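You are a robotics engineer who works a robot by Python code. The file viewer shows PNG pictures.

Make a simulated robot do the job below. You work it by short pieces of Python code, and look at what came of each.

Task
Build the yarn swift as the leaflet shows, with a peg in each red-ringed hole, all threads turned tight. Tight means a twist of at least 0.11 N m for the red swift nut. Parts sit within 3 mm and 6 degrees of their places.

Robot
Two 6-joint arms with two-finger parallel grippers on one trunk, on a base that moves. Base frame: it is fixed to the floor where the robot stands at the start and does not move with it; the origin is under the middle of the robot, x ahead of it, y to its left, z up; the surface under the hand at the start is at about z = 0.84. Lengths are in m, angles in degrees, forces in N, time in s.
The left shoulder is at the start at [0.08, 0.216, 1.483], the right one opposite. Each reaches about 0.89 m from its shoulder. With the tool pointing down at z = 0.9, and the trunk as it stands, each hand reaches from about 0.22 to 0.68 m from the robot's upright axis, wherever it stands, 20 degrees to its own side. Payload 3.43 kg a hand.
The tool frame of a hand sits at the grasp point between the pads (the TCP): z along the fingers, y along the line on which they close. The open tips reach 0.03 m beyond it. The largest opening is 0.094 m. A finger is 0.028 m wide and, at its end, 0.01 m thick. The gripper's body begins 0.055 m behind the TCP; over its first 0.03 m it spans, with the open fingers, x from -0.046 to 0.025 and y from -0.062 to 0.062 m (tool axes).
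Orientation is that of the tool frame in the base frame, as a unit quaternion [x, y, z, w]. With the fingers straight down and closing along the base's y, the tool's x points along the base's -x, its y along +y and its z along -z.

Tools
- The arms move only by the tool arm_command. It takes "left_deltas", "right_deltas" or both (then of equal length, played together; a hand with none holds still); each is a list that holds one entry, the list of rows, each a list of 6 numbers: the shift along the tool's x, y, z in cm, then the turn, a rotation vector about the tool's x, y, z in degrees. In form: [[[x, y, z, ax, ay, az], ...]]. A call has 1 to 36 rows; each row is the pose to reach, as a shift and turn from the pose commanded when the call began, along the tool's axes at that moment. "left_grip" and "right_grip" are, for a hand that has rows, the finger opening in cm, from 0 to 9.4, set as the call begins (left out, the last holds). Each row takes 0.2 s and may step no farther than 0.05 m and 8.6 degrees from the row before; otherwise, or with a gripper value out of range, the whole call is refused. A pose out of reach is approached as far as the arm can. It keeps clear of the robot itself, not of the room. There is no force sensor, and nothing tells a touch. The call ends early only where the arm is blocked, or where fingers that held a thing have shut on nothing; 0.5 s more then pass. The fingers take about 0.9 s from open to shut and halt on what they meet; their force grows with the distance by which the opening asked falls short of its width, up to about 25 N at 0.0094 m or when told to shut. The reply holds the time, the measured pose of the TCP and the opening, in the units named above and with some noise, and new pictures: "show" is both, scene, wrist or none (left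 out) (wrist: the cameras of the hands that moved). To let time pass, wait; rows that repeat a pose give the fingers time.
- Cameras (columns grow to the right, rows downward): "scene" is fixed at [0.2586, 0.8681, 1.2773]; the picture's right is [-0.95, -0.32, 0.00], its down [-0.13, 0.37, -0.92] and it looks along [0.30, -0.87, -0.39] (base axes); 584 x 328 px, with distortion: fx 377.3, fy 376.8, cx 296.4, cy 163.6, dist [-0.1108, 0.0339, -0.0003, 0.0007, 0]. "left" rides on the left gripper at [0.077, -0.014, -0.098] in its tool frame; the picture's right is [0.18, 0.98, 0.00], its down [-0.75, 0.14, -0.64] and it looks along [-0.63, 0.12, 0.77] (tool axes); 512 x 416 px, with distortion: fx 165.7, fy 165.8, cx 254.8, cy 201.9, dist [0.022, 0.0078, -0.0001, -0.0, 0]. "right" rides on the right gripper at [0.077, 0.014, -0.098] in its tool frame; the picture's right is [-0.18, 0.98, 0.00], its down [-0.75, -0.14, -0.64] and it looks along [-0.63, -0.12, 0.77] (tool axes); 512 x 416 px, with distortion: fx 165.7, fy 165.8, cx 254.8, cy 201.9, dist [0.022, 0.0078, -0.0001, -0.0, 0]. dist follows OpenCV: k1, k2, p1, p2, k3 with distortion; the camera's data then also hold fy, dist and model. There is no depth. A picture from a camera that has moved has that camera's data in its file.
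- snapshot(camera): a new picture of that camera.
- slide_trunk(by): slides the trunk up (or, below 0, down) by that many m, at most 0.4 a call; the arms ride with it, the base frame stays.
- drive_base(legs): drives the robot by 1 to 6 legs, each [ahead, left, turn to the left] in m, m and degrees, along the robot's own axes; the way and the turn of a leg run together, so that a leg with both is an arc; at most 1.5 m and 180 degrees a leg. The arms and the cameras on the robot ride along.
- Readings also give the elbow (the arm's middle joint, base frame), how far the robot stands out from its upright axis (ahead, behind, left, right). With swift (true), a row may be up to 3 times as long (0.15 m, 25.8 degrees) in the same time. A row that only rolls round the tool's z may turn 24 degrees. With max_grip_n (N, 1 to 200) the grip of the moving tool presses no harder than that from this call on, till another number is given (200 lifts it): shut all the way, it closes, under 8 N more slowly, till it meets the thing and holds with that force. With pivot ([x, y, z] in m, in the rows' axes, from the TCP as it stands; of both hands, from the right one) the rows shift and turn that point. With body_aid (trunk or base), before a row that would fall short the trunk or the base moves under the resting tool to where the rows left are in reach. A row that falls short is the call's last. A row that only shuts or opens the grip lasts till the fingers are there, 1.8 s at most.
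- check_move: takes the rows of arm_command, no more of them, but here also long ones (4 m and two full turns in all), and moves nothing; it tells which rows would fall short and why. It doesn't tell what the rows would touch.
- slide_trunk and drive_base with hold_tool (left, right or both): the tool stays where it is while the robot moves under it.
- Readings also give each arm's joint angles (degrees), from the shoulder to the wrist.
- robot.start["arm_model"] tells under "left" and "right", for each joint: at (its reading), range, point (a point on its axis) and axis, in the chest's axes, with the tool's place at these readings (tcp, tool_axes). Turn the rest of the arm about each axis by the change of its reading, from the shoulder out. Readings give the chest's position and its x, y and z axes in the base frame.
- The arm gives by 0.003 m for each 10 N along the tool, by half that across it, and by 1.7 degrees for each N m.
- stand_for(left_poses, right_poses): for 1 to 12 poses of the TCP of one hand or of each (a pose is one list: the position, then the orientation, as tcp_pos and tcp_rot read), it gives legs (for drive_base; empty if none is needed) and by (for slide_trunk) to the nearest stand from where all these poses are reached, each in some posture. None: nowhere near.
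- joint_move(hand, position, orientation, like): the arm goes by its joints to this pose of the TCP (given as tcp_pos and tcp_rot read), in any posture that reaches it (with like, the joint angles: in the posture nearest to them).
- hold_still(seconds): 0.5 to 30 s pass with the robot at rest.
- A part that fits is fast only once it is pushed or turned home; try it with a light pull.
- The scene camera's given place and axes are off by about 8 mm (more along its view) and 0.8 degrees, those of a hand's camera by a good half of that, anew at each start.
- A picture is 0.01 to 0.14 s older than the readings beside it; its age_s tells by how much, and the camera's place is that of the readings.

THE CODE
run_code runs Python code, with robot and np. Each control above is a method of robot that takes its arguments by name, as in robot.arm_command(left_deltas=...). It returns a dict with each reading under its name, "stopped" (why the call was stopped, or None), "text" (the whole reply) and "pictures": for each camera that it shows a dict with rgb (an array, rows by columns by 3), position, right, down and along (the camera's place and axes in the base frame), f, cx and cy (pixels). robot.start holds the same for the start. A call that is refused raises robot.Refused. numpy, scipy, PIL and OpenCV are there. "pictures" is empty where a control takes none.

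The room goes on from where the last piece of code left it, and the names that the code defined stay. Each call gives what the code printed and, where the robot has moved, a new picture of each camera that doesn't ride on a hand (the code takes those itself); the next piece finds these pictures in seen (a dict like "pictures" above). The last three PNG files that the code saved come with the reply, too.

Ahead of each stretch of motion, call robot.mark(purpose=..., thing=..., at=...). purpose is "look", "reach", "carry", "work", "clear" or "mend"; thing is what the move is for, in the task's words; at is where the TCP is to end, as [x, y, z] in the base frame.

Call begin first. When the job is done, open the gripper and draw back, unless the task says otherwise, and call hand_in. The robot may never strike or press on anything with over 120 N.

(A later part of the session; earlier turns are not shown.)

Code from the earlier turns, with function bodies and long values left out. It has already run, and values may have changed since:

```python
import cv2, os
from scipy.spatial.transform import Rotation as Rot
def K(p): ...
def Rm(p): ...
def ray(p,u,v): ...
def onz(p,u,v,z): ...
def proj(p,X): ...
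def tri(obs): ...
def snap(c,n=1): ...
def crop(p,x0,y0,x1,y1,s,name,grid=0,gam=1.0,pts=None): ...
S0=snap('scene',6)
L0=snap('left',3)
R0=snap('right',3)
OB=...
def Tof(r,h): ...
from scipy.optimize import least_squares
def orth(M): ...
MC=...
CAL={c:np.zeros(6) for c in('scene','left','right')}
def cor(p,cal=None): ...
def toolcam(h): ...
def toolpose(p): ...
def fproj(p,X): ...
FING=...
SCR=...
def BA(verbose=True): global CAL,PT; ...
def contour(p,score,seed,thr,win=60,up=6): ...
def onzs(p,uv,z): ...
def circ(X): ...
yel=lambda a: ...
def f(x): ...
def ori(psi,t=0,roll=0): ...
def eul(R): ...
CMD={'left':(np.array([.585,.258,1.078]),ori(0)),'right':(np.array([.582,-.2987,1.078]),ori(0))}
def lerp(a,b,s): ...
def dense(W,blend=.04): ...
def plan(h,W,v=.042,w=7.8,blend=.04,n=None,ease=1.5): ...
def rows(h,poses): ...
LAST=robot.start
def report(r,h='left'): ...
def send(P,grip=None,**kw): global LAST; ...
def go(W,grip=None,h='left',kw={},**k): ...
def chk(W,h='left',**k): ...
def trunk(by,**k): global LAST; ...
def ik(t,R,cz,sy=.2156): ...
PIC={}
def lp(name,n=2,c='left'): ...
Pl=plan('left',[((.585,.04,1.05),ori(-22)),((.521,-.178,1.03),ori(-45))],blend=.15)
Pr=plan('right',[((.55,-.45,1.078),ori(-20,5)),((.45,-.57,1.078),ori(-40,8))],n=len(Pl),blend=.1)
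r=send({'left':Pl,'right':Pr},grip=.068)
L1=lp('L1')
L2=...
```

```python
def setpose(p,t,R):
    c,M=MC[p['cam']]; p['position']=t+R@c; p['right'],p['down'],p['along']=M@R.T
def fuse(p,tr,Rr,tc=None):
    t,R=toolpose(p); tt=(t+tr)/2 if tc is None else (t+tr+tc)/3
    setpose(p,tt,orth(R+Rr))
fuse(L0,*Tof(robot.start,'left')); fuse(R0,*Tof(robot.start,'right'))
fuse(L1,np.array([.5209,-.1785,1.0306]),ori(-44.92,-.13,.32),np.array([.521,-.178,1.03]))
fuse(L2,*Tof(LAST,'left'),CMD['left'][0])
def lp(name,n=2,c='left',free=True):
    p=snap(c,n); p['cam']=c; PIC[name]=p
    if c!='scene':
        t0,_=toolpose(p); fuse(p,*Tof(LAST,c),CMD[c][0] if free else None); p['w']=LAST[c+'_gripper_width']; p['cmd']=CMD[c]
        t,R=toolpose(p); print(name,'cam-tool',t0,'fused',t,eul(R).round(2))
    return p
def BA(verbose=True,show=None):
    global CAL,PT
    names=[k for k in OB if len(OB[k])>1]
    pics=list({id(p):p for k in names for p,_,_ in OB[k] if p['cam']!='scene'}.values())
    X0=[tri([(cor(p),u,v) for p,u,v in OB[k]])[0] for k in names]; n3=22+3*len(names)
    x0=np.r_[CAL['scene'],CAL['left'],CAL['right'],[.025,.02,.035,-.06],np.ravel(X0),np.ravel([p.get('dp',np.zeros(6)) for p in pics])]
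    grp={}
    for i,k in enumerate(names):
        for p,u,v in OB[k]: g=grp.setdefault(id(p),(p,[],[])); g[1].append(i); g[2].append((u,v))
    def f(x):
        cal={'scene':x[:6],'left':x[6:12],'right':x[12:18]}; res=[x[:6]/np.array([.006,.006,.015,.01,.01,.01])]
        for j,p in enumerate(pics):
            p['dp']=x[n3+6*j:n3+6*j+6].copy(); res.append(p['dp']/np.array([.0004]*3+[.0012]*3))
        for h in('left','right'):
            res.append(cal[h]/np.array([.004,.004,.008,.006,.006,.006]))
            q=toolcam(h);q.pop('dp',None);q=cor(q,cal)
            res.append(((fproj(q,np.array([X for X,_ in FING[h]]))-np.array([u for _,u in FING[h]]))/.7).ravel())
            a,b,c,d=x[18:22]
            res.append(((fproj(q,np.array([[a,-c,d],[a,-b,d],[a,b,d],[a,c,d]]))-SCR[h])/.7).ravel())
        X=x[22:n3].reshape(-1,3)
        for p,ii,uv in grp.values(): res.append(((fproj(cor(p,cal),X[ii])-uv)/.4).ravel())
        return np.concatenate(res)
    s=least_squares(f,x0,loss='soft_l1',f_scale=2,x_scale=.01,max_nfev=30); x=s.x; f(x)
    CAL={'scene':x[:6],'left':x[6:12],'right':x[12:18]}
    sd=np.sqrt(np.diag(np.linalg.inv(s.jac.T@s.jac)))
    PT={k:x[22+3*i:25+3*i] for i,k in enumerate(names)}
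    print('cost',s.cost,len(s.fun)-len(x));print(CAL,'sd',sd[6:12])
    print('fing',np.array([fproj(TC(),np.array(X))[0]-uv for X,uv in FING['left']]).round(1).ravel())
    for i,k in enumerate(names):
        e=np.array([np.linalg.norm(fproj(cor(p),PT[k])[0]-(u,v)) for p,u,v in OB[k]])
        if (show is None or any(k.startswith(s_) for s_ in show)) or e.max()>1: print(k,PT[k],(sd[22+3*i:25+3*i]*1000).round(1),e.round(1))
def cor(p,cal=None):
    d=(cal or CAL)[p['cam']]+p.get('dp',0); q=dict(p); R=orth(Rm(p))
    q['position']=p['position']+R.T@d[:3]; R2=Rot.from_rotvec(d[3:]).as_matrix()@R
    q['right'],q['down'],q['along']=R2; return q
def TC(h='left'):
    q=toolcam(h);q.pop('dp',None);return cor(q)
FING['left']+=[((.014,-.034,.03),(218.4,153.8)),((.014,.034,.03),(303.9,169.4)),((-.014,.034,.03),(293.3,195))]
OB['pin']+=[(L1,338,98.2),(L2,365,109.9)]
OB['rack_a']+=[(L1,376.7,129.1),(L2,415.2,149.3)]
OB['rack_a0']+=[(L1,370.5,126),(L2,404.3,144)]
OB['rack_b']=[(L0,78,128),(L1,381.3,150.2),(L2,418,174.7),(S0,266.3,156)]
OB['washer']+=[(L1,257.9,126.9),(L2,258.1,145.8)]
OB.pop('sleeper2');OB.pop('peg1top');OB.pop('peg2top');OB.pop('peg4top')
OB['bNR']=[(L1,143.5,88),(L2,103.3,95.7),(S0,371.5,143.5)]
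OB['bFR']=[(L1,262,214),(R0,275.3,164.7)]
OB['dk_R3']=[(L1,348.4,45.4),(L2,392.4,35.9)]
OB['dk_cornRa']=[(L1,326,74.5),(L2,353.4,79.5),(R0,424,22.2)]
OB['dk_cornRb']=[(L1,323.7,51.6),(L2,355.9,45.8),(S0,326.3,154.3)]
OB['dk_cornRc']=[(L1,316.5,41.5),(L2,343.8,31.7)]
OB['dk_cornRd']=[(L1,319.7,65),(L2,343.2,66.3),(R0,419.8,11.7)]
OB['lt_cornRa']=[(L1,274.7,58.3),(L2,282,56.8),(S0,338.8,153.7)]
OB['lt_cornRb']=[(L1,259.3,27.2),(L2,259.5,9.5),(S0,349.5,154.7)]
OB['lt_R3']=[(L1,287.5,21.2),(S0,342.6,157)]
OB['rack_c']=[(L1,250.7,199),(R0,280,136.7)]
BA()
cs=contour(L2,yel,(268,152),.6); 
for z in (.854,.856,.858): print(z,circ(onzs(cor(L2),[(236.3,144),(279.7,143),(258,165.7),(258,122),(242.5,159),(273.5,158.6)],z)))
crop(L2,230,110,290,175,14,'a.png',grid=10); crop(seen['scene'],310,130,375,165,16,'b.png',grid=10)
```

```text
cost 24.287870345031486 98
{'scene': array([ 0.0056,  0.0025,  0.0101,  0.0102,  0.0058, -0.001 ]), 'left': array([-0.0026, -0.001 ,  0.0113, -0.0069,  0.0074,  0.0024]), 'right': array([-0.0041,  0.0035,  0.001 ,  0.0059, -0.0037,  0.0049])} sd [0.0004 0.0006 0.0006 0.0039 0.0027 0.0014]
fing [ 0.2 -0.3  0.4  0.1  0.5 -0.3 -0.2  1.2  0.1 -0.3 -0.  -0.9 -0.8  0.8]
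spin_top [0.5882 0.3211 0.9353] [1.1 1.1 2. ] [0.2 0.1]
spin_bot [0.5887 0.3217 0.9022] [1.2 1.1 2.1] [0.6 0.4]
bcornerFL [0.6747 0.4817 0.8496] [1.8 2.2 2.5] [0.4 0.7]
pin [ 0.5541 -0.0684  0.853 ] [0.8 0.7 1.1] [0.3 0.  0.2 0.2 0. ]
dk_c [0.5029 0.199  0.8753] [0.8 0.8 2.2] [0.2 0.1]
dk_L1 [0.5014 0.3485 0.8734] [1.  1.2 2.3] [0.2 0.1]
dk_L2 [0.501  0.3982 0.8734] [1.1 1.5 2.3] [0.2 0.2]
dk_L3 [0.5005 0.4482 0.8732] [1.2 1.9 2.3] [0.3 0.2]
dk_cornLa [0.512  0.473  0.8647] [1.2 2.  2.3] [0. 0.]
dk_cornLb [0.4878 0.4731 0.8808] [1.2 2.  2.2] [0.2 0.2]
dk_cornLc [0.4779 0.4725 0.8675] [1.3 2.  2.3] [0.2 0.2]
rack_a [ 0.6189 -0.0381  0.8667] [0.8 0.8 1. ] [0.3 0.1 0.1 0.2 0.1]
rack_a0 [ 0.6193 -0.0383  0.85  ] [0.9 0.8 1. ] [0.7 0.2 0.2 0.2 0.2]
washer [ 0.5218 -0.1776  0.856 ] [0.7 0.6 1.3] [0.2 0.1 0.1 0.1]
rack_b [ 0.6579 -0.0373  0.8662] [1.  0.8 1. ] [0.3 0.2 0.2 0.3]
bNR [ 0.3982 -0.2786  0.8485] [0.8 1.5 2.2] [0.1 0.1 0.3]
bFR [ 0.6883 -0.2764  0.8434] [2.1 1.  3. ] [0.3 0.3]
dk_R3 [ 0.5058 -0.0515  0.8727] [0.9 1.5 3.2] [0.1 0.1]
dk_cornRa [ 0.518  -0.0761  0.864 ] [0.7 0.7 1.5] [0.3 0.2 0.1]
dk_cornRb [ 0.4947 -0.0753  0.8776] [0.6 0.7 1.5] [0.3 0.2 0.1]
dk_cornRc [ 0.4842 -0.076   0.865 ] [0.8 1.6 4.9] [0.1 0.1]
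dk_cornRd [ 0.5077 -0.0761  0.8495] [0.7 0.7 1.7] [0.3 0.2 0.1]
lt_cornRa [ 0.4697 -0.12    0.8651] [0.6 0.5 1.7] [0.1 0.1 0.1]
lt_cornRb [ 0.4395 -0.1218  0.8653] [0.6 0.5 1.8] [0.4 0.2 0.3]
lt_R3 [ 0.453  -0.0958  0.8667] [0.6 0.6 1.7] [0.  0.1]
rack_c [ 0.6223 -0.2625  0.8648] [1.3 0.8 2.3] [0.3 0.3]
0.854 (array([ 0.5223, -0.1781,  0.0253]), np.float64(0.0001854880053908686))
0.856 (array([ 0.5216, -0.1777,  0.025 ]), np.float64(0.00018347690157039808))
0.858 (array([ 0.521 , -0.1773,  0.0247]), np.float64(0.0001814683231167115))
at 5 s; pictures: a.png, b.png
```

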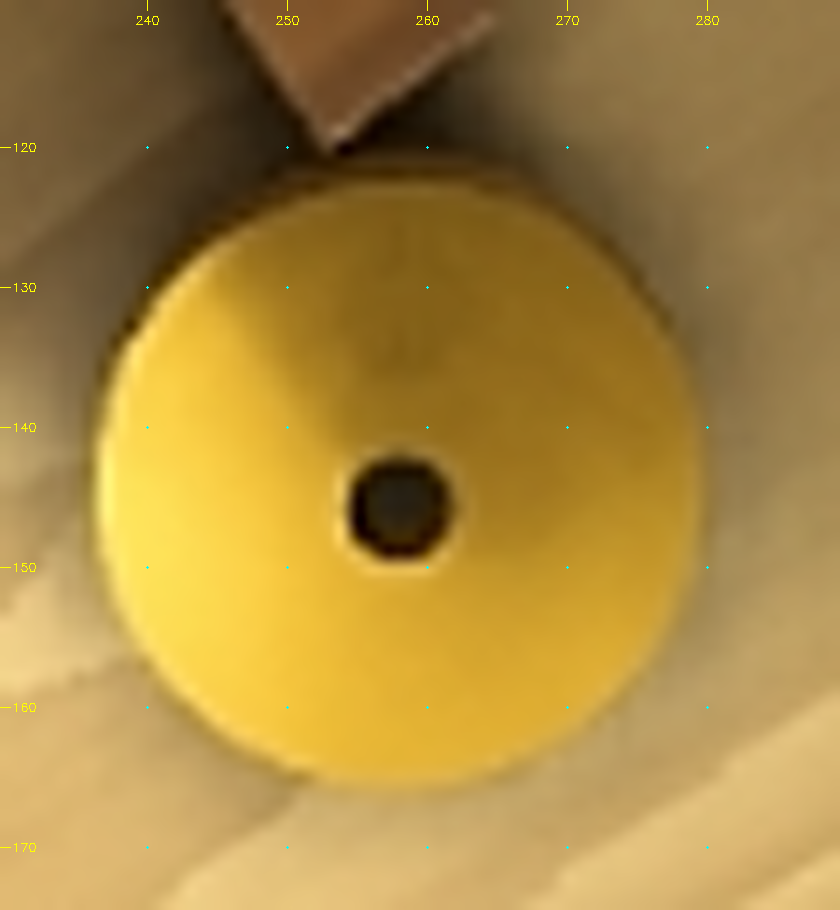

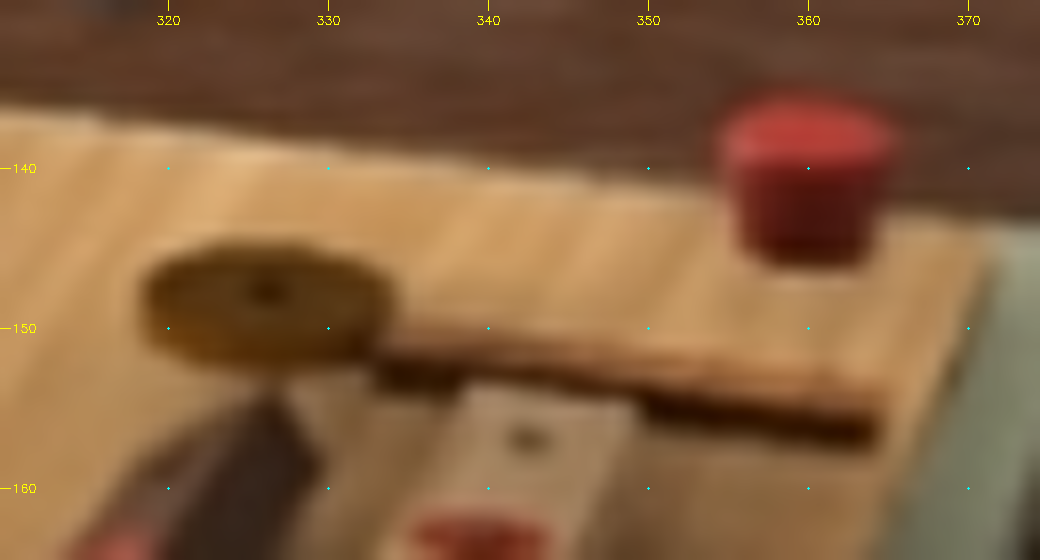

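```python
def grip(w,h='left',n=1,**kw): return send({h:[CMD[h]]*n},grip=w,**kw)
robot.mark(purpose='reach',thing='washer',at=[.5216,-.1777,.8805])
r=go([((.5216,-.1777,.8805),ori(-45))],v=.025)
r=grip(0)
L3=lp('L3'); crop(L3,180,120,340,240,8,'a.png',grid=10,gam=.8)
```

```text
left t 5.9 tcp [ 0.5208 -0.1786  0.8822] [-44.92   0.02   0.26] err mm [-0.8 -0.9  1.7] w 0.0678 q [-41.8, 45.8, 0.0, 33.6, -0.2, -79.3, -3.1] chest 1.408  
left t 7.0 tcp [ 0.5205 -0.1766  0.8817] [-44.92   0.04  -0.11] err mm [-1.1  1.1  1.2] w 0.0484 q [-41.6, 45.8, 0.0, 33.6, 0.0, -79.3, -3.3] chest 1.4079  
L3 cam-tool [ 0.5212 -0.1774  0.8809] fused [ 0.5211 -0.1772  0.881 ] [-44.97  -0.03  -0.13]
at 7 s; pictures: scene, a.png
```

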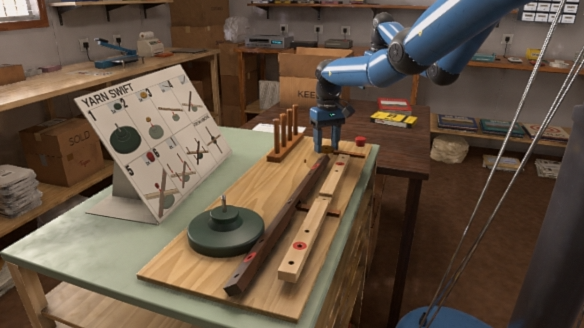

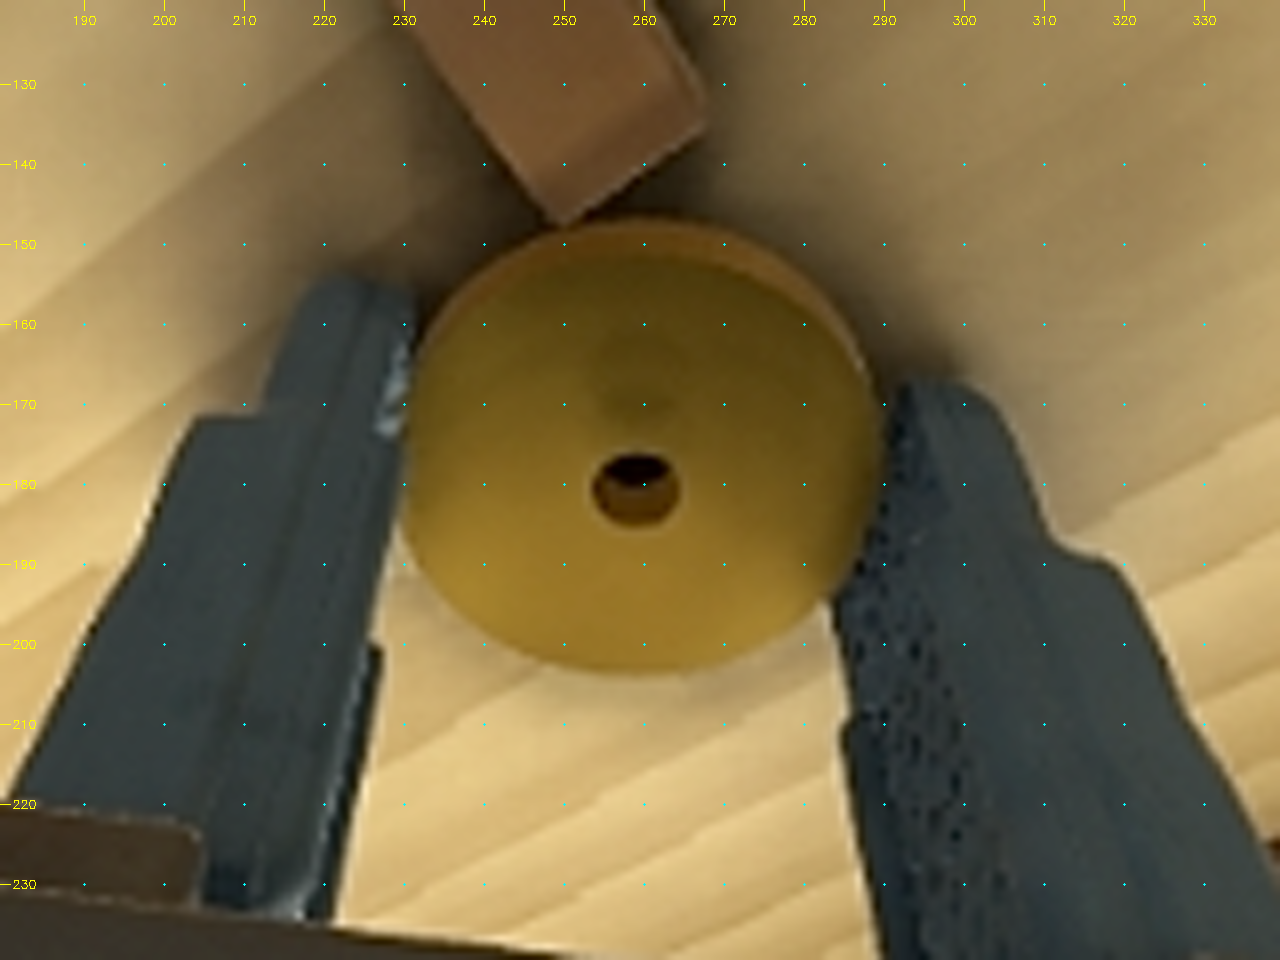

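```python
def intool(uv,z): return onzs(TC(),np.atleast_2d(uv),z)
print(intool((259,180.7),.025),circ(intool([(228.8,178),(289.7,176),(259,204),(259,151),(240,197.7),(280,196.5)],.025)),circ(intool([(253.5,180.7),(264.5,180.7),(259,176),(259,185.4)],.025)))
robot.mark(purpose='carry',thing='washer',at=[.5884,.3213,.934])
r=go([((.5216,-.1777,.95),ori(-45)),((.58,.05,.975),ori(-22)),((.588,.262,.98),ori(0))],blend=.06)
L4=lp('L4'); crop(L4,180,90,420,240,6,'a.png',grid=10,gam=.7,pts=fproj(cor(L4),np.array([PT['spin_top'],PT['spin_bot']]))); crop(L4,0,0,512,260,3,'b.png',grid=20,gam=.8)
```

```text
[[-0.0008  0.0002  0.025 ]] (array([-0.0006,  0.0004,  0.0247]), np.float64(0.00020243647263531227)) (array([-0.0009,  0.0002,  0.0045]), np.float64(6.9107850849547e-06))
left t 10.3 tcp [0.5874 0.2621 0.9809] [ 0.    0.23 -0.11] err mm [-0.6  0.1  0.9] w 0.0484 q [5.2, 27.4, 0.0, 84.3, 0.1, -111.4, -5.3] chest 1.4084  
L4 cam-tool [0.5861 0.2608 0.9798] fused [0.5872 0.2616 0.9802] [-0.1   0.14 -0.13]
at 10 s; pictures: scene, a.png, b.png
```

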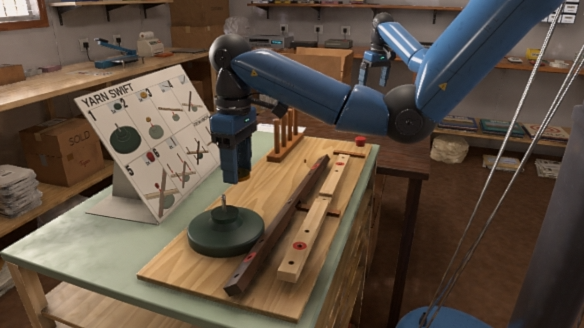

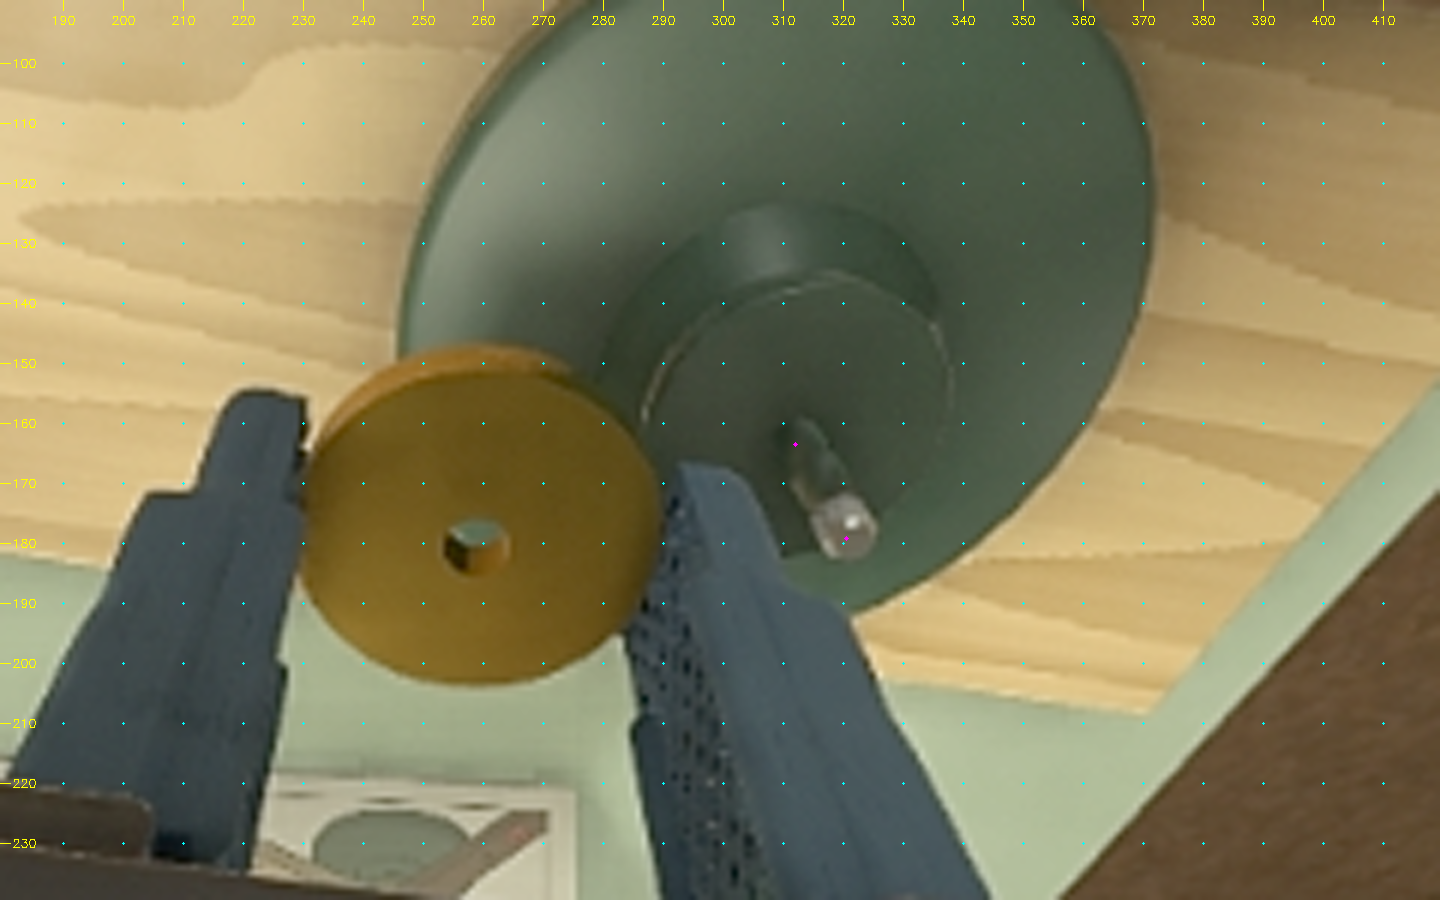

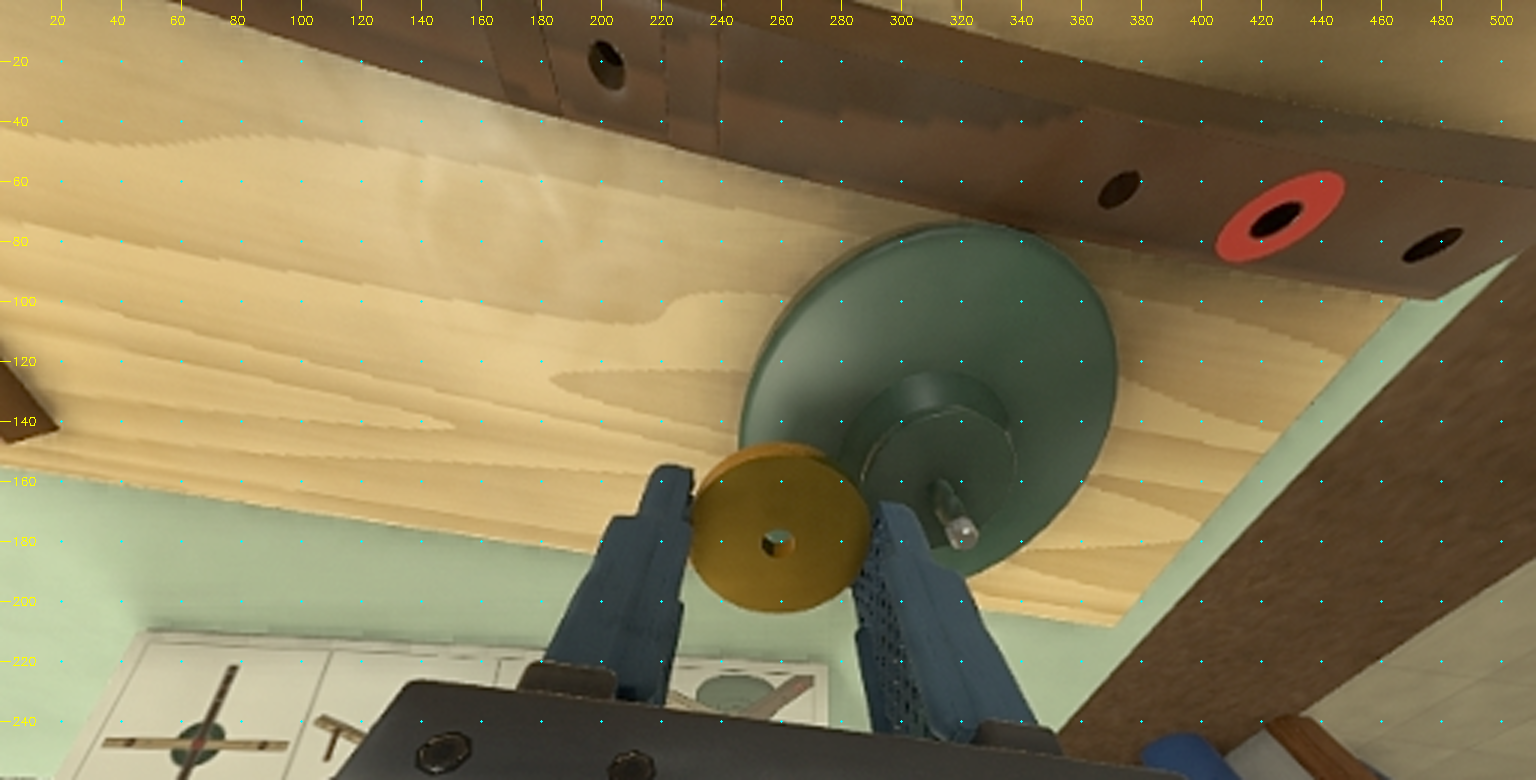

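```python
gray=lambda a:a.mean(2)
def darkblob(p,seed,thr=None,win=20):
    u,v=int(round(seed[0])),int(round(seed[1])); a=p['rgb'][max(0,v-9):v+10,max(0,u-9):u+10,0].astype(float)
    if thr is None: thr=(np.percentile(a,75)+p['rgb'][v,u,0])/2
    c=contour(p,lambda a:-a[...,0],seed,-thr,win)[0]; e=cv2.fitEllipse(c.astype(np.float32)); return np.array(e[0]),e[1],c
for k in('dk_L1','dk_L2','dk_L3'):
    uv=fproj(cor(L4),PT[k])[0]; c,ax,_=darkblob(L4,uv); print(k,uv,c,ax); OB[k].append((L4,*c))
OB['dk_c'].append((L4,201.8,21.3)); OB['bcornerFL'].append((L4,371.3,208.8)); OB['rack_b'].append((L4,1.5,147.5)); OB['dk_cornLa'].append((L4,477.5,100))
BA(show=['spin','dk_'])
def ring(c,r,z,n=40): a=np.linspace(0,2*np.pi,n,endpoint=False); return np.c_[c[0]+r*np.cos(a),c[1]+r*np.sin(a),np.full(n,z)]
bp=[(286.5,160),(290,152.5),(296,145.5),(304,140.3),(311,137.8),(320,135.3),(335.5,144),(338.2,153),(336.3,163)]
print(circ(onzs(cor(L4),bp,.902)))
SP=np.array([.5884,.3213])
crop(L4,275,120,350,195,14,'a.png',grid=10,gam=.6,pts=fproj(cor(L4),np.r_[ring(SP,.004,.902,16),ring(SP,.004,.935,16),ring(SP,.0275,.902)]))
S1=lp('S1',6,'scene')
crop(S1,200,185,250,230,20,'b.png',grid=10,gam=.7,pts=fproj(cor(S1),np.r_[ring(SP,.004,.902,16),ring(SP,.004,.935,16),ring(SP,.0275,.902)]))
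```

```text
dk_L1 [372.9468  64.3054] [372.5092  62.8591] (8.691666603088379, 16.67057228088379)
dk_L2 [424.9098  74.2455] [424.7707  72.854 ] (7.422467231750488, 19.76605987548828)
dk_L3 [477.2682  82.8335] [476.7995  81.2615] (6.166928291320801, 22.3314266204834)
cost 27.058116993949998 112
{'scene': array([ 0.008 ,  0.0044,  0.0084,  0.0086,  0.008 , -0.0018]), 'left': array([-0.0028, -0.0007,  0.0114, -0.0093,  0.0056,  0.0026]), 'right': array([-0.004 ,  0.0037,  0.001 ,  0.0043, -0.0041,  0.0052])} sd [0.0004 0.0005 0.0006 0.0036 0.0024 0.0012]
fing [ 0.2 -0.4  0.3  0.2  0.5 -0.3 -0.2  1.3  0.1 -0.3  0.  -0.8 -0.8  0.8]
spin_top [0.5878 0.3212 0.9345] [0.9 0.9 1.6] [0.1 0.1]
spin_bot [0.5882 0.3218 0.9014] [1.  0.9 1.7] [0.6 0.4]
dk_c [0.5023 0.199  0.8744] [0.6 0.6 1.9] [0.3 0.3 0.2]
dk_L1 [0.5005 0.3485 0.8723] [0.7 0.9 1.7] [0.3 0.1 0.1]
dk_L2 [0.5    0.3985 0.8724] [0.8 1.2 1.7] [0.3 0.1 0.1]
dk_L3 [0.4994 0.4486 0.8721] [0.9 1.5 1.6] [0.4 0.  0.2]
dk_cornLa [0.511  0.4735 0.8636] [0.9 1.6 1.7] [0.  0.1 0. ]
dk_cornLb [0.4867 0.4737 0.8799] [1.  1.6 1.7] [0.3 0.2]
dk_cornLc [0.4768 0.4731 0.8665] [1.  1.6 1.7] [0.3 0.2]
dk_R3 [ 0.5055 -0.0513  0.8729] [0.9 1.5 3.1] [0.1 0.1]
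dk_cornRa [ 0.5177 -0.076   0.8643] [0.6 0.7 1.4] [0.3 0.2 0.1]
dk_cornRb [ 0.4944 -0.0751  0.8776] [0.6 0.6 1.5] [0.3 0.2 0.2]
dk_cornRc [ 0.4839 -0.0759  0.8651] [0.8 1.6 4.8] [0.1 0.1]
dk_cornRd [ 0.5073 -0.076   0.8499] [0.7 0.7 1.6] [0.3 0.2 0.1]
(array([0.5874, 0.321 , 0.0274]), np.float64(0.0005141186509061575))
at 10 s; pictures: a.png, b.png
```

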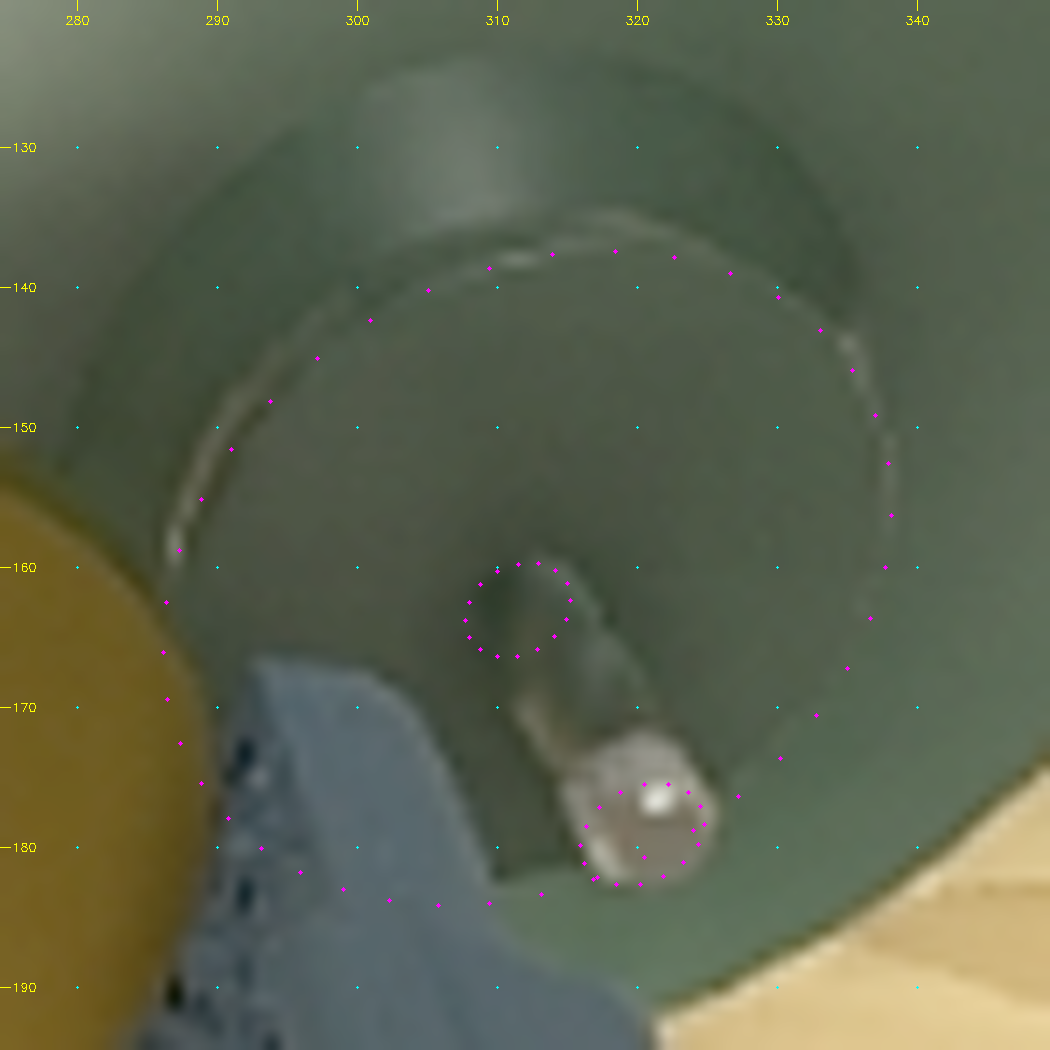

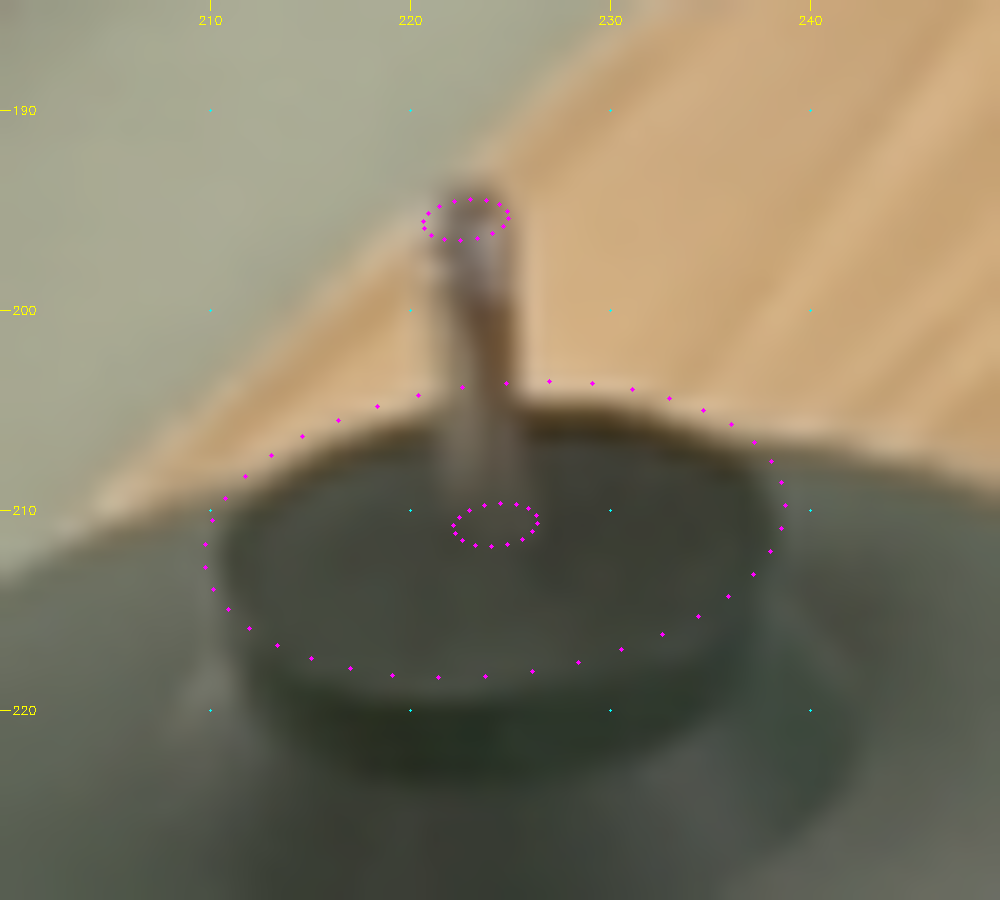

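```python
def attool(t,R,h='left'):
    q=TC(h); q['position']=np.array(t)+R@q['position']; q['right'],q['down'],q['along']=Rm(q)@R.T; return q
def truetool(p):
    q=cor(p);c=TC(p['cam']);R=Rm(q).T@Rm(c);return q['position']-R@c['position'],R
print(truetool(L4)[0],eul(truetool(L4)[1]))
hw=intool((259,180.7),.025)[0];print(hw)
print(onzs(cor(L4),[(320.7,179)],.934),circ(onzs(cor(L4),bp,.900)))
SP=np.array([.5883,.3218])
tgt=np.r_[SP,0]-truetool(L4)[1]@hw+(CMD['left'][0]-truetool(L4)[0]);tgt[2]=.968;print(tgt)
r=go([(tgt+[0,-.012,.006],ori(0)),(tgt,ori(0))],v=.025,blend=.01)
L5=lp('L5'); crop(L5,180,60,340,220,7,'a.png',grid=10,gam=.6,pts=fproj(cor(L5),np.r_[ring(SP,.004,.934,16),ring(SP,.0275,.9)]))
S1=lp('S1',4,'scene')
crop(S1,195,170,255,230,16,'b.png',grid=10,gam=.7)
```

```text
[0.5874 0.2618 0.9803] [-0.0935  0.139  -0.0934]
[-0.0008  0.0002  0.025 ]
[[0.5887 0.3221 0.934 ]] (array([0.5883, 0.3219, 0.0277]), np.float64(0.0005205387788632751))
[0.5881 0.3219 0.968 ]
left t 11.4 tcp [0.5877 0.3228 0.9695] [0.   0.23 0.  ] err mm [-0.4  0.9  1.5] w 0.0484 q [11.9, 28.4, 0.0, 80.5, 0.1, -108.7, -11.9] chest 1.4084  
L5 cam-tool [0.5874 0.3213 0.9687] fused [0.5877 0.322  0.9687] [-0.1   0.19 -0.04]
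at 11 s; pictures: scene, a.png, b.png
```

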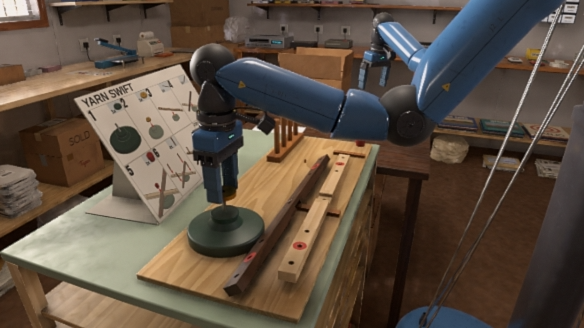

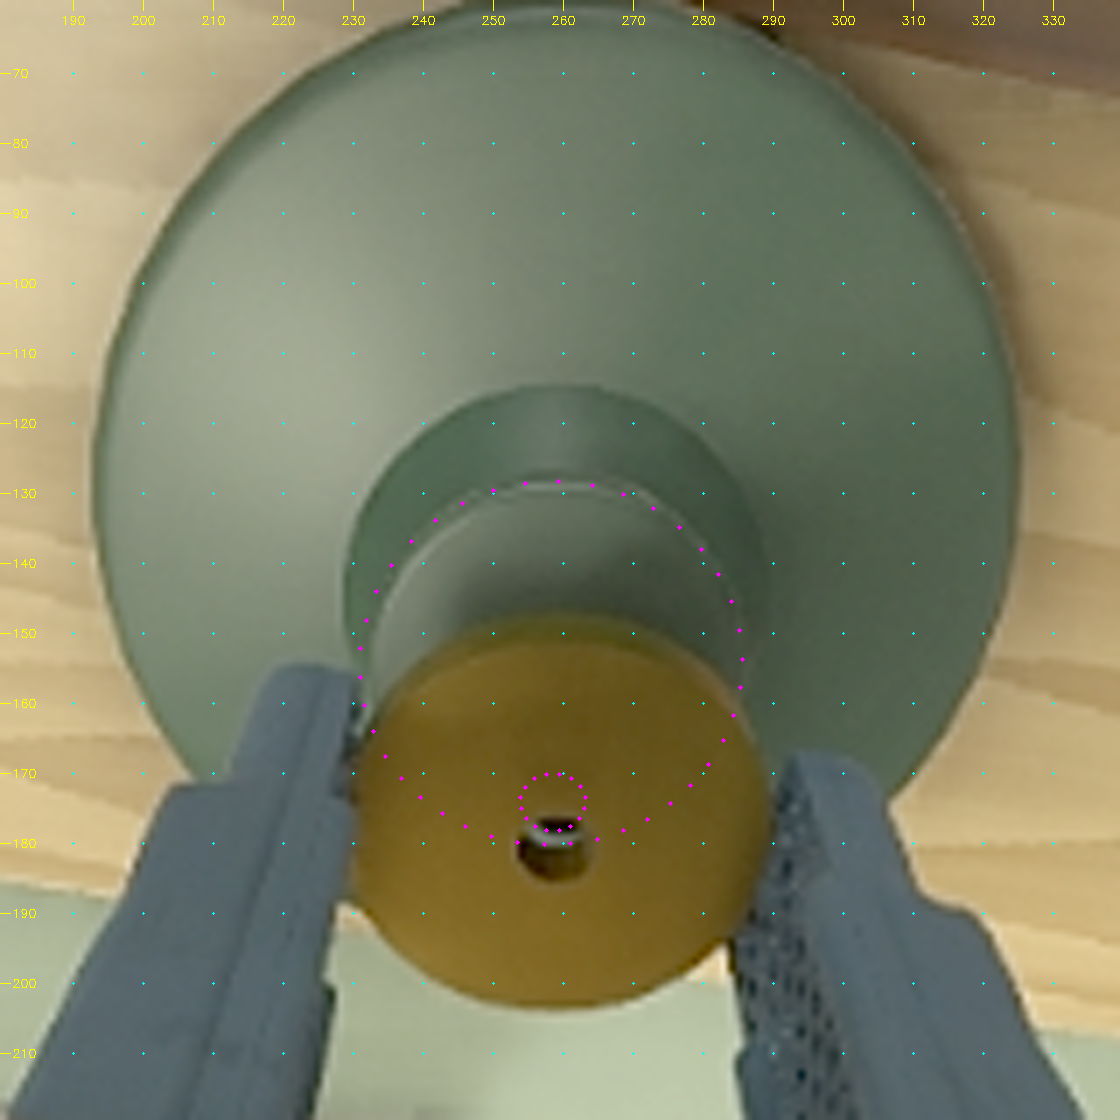

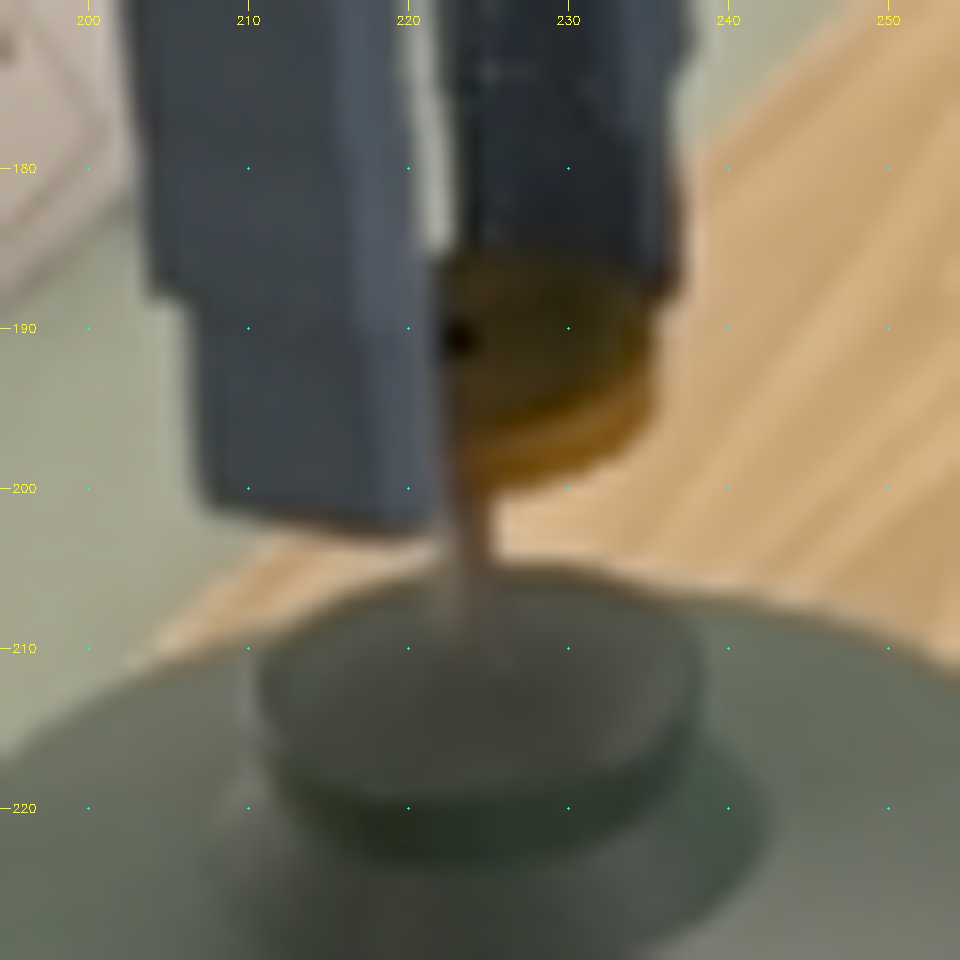

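```python
tgt=np.array([.5881,.3221,.957])
r=go([(tgt,ori(0))],v=.004,ease=1)
L6=lp('L6'); crop(L6,210,130,310,220,8,'a.png',grid=10,gam=.6)
d=np.abs(L6['rgb'][196:206,245:275].astype(float)-L5['rgb'][196:206,245:275]).mean();print(d)
if r['left_tcp_pos'][2]-tgt[2]<.002 and not r['stopped'] and d<25:
    tgt[2]=.9305
    r=go([(tgt,ori(0))],v=.008,ease=1)
    L7=lp('L7',free=False); crop(L7,200,120,320,230,8,'b.png',grid=10,gam=.6)
    S1=lp('S1',4,'scene'); crop(S1,195,170,255,230,14,'c.png',grid=10,gam=.7)
```

```text
left t 12.6 tcp [0.5873 0.323  0.9575] [ 0.    0.23 -0.11] err mm [-0.8  0.9  0.5] w 0.0484 q [11.9, 28.0, 0.0, 78.9, 0.1, -106.7, -12.0] chest 1.4084  
L6 cam-tool [0.5876 0.3232 0.9554] fused [0.5877 0.3228 0.9566] [-0.1   0.1  -0.07]
4.028888888888889
left t 13.8 tcp [0.5878 0.3229 0.9335] [0.   0.34 0.  ] err mm [-0.3  0.8  3. ] w 0.0484 q [11.9, 27.5, 0.0, 75.4, 0.1, -102.7, -12.0] chest 1.4079  
L7 cam-tool [0.5864 0.3215 0.934 ] fused [0.5871 0.3222 0.9338] [-0.14  0.27 -0.03]
at 14 s; pictures: scene, a.png, b.png, c.png
```

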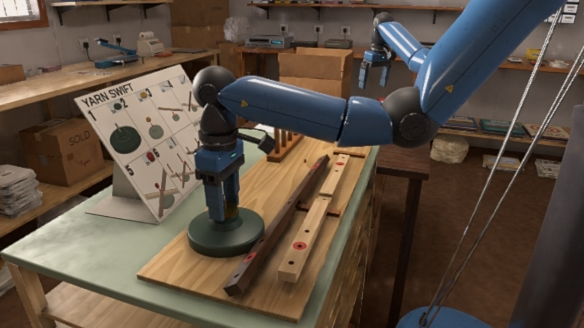

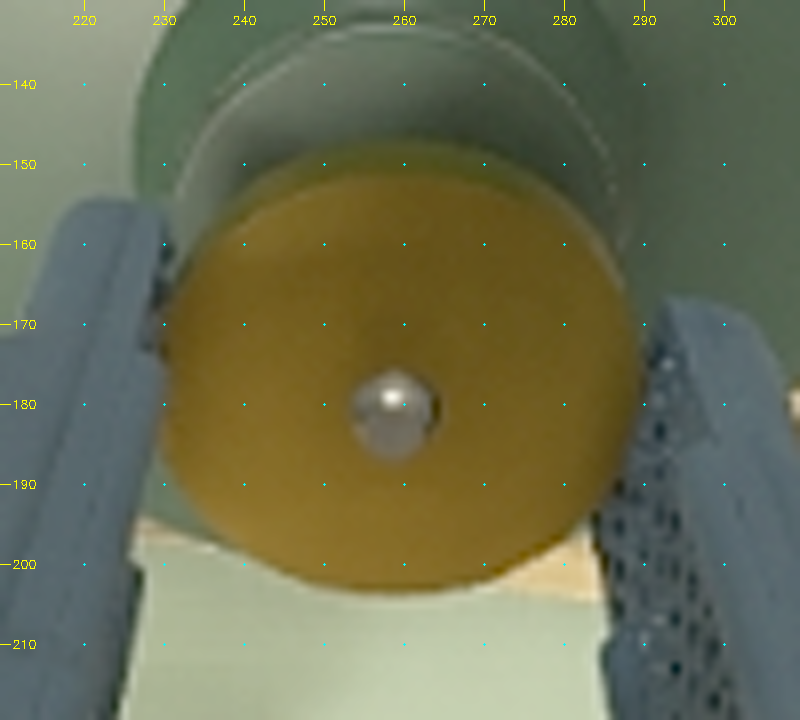

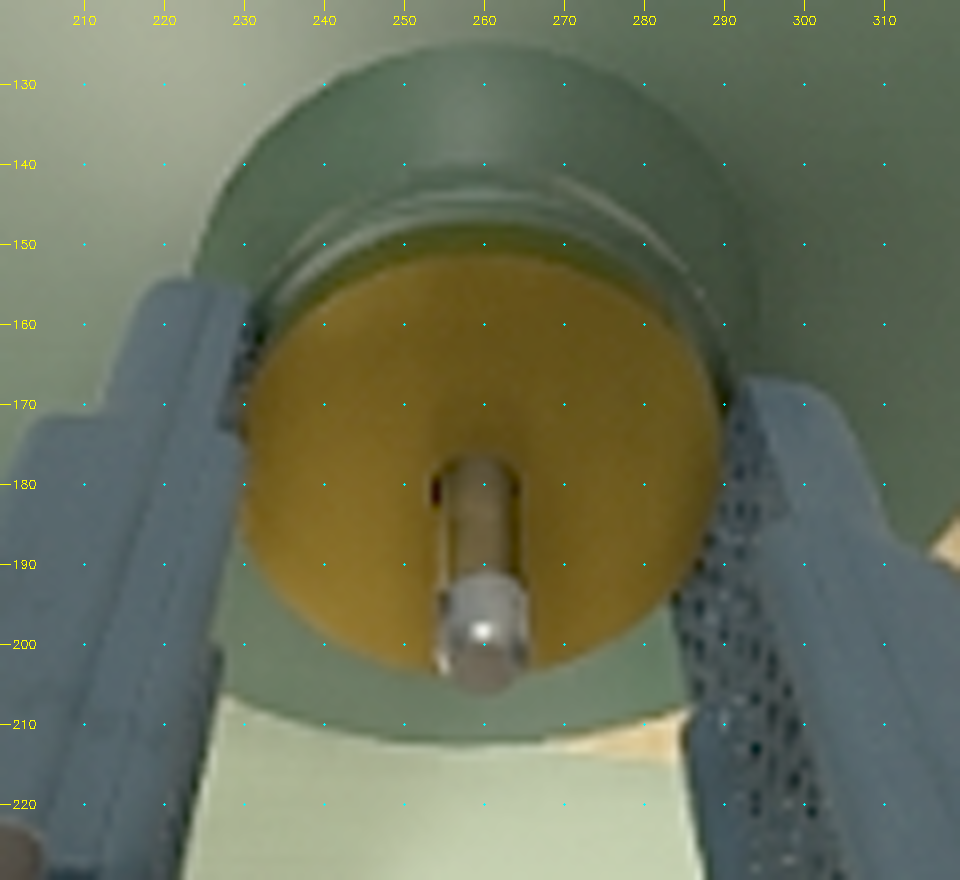

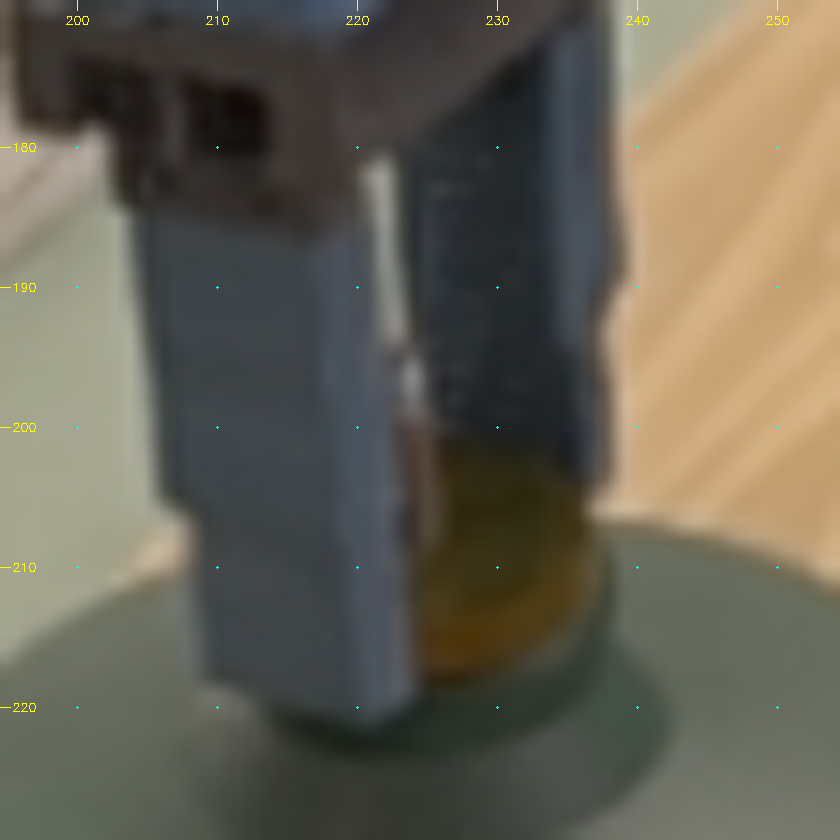

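```python
tc=TC()
for z in (-.006,-.004,-.002,0): print(z,fproj(tc,np.array([[-.0008,.0007,z],[-.0048,.0007,z]])).ravel())
for z in (.03,.031,.032,.033,.034,.035): print(z,[fproj(tc,ring((-.0008,.0005),r_,z,200))[:,1].min().round(1) for r_ in(.025,.026,.027,.028)])
for nm,p in (('L5',L5),('L6',L6),('L7',L7)):
    col=p['rgb'][120:156,256:263].astype(float).mean((1,2)); print(nm,truetool(p)[0],dict(zip(range(120,156),col.round().astype(int).tolist())))
    for r_,z in((.0272,.9),(.0266,.9025)): print('  ',r_,z,fproj(cor(p),ring(SP,r_,z,200))[:,1].min().round(1))
```

```text
-0.006 [260.3692 205.7725 259.176  210.1102]
-0.004 [260.3103 203.8444 259.1343 208.1658]
-0.002 [260.253  201.9684 259.0937 206.273 ]
0 [260.1973 200.1424 259.0542 204.4295]
0.03 [np.float64(148.3), np.float64(147.0), np.float64(145.6), np.float64(144.2)]
0.031 [np.float64(147.8), np.float64(146.4), np.float64(145.1), np.float64(143.7)]
0.032 [np.float64(147.2), np.float64(145.9), np.float64(144.6), np.float64(143.2)]
0.033 [np.float64(146.7), np.float64(145.4), np.float64(144.1), np.float64(142.7)]
0.034 [np.float64(146.2), np.float64(144.9), np.float64(143.6), np.float64(142.2)]
0.035 [np.float64(145.7), np.float64(144.4), np.float64(143.1), np.float64(141.8)]
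L5 [0.5877 0.322  0.9687] {120: 57, 121: 58, 122: 58, 123: 58, 124: 57, 125: 56, 126: 57, 127: 46, 128: 45, 129: 73, 130: 52, 131: 55, 132: 56, 133: 54, 134: 53, 135: 52, 136: 50, 137: 48, 138: 47, 139: 44, 140: 41, 141: 38, 142: 35, 143: 31, 144: 28, 145: 27, 146: 25, 147: 26, 148: 29, 149: 28, 150: 28, 151: 29, 152: 35, 153: 36, 154: 36, 155: 36}
   0.0272 0.9 128.6
   0.0266 0.9025 130.2
L6 [0.5877 0.3228 0.9566] {120: 59, 121: 60, 122: 61, 123: 62, 124: 62, 125: 63, 126: 63, 127: 64, 128: 63, 129: 64, 130: 64, 131: 48, 132: 42, 133: 80, 134: 54, 135: 58, 136: 57, 137: 55, 138: 53, 139: 50, 140: 47, 141: 45, 142: 41, 143: 37, 144: 33, 145: 31, 146: 27, 147: 28, 148: 31, 149: 29, 150: 29, 151: 30, 152: 35, 153: 36, 154: 36, 155: 36}
   0.0272 0.9 133.0
   0.0266 0.9025 134.7
L7 [0.5871 0.3222 0.9338] {120: 74, 121: 72, 122: 72, 123: 72, 124: 72, 125: 62, 126: 57, 127: 58, 128: 59, 129: 60, 130: 62, 131: 63, 132: 64, 133: 65, 134: 66, 135: 66, 136: 66, 137: 65, 138: 64, 139: 65, 140: 55, 141: 44, 142: 42, 143: 52, 144: 66, 145: 44, 146: 49, 147: 39, 148: 23, 149: 24, 150: 25, 151: 27, 152: 35, 153: 35, 154: 35, 155: 34}
   0.0272 0.9 143.6
   0.0266 0.9025 145.7
at 14 s; pictures: none, as the robot has not moved
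```

```python
robot.mark(purpose='work',thing='washer',at=[.588,.3224,.933])
tgt=np.array([.588,.3224,.926])
r=go([(tgt,ori(0))],v=.004,ease=1)
L8=lp('L8',free=False); crop(L8,200,120,320,230,8,'b.png',grid=10,gam=.6)
def prof(p,y0=120,y1=156,x0=256,x1=263): return dict(zip(range(y0,y1),p['rgb'][y0:y1,x0:x1].astype(float).mean((1,2)).round().astype(int).tolist()))
print(prof(L8)); print(prof(L7,186,218)); print(prof(L8,186,218))
```

```text
left t 14.6 tcp [0.5878 0.3229 0.9335] [0.   0.23 0.  ] err mm [-0.2  0.5  7.5] w 0.0484 q [12.0, 27.7, 0.0, 74.9, 0.1, -102.6, -12.0] chest 1.4079  
L8 cam-tool [0.5864 0.3215 0.934 ] fused [0.5871 0.3222 0.9338] [-0.14  0.16 -0.03]
{120: 70, 121: 69, 122: 68, 123: 68, 124: 68, 125: 60, 126: 54, 127: 55, 128: 56, 129: 57, 130: 58, 131: 59, 132: 61, 133: 62, 134: 63, 135: 63, 136: 63, 137: 62, 138: 61, 139: 62, 140: 52, 141: 42, 142: 40, 143: 49, 144: 63, 145: 41, 146: 47, 147: 37, 148: 22, 149: 23, 150: 23, 151: 25, 152: 33, 153: 33, 154: 33, 155: 32}
{186: 39, 187: 39, 188: 41, 189: 42, 190: 42, 191: 48, 192: 72, 193: 78, 194: 79, 195: 81, 196: 81, 197: 85, 198: 116, 199: 100, 200: 60, 201: 52, 202: 54, 203: 57, 204: 57, 205: 57, 206: 60, 207: 68, 208: 68, 209: 69, 210: 70, 211: 71, 212: 66, 213: 120, 214: 150, 215: 143, 216: 144, 217: 143}
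{186: 42, 187: 42, 188: 41, 189: 42, 190: 42, 191: 47, 192: 67, 193: 74, 194: 75, 195: 77, 196: 77, 197: 84, 198: 117, 199: 95, 200: 54, 201: 46, 202: 48, 203: 52, 204: 52, 205: 53, 206: 57, 207: 67, 208: 67, 209: 67, 210: 67, 211: 69, 212: 64, 213: 100, 214: 142, 215: 137, 216: 137, 217: 136}
at 15 s; pictures: scene, b.png
```

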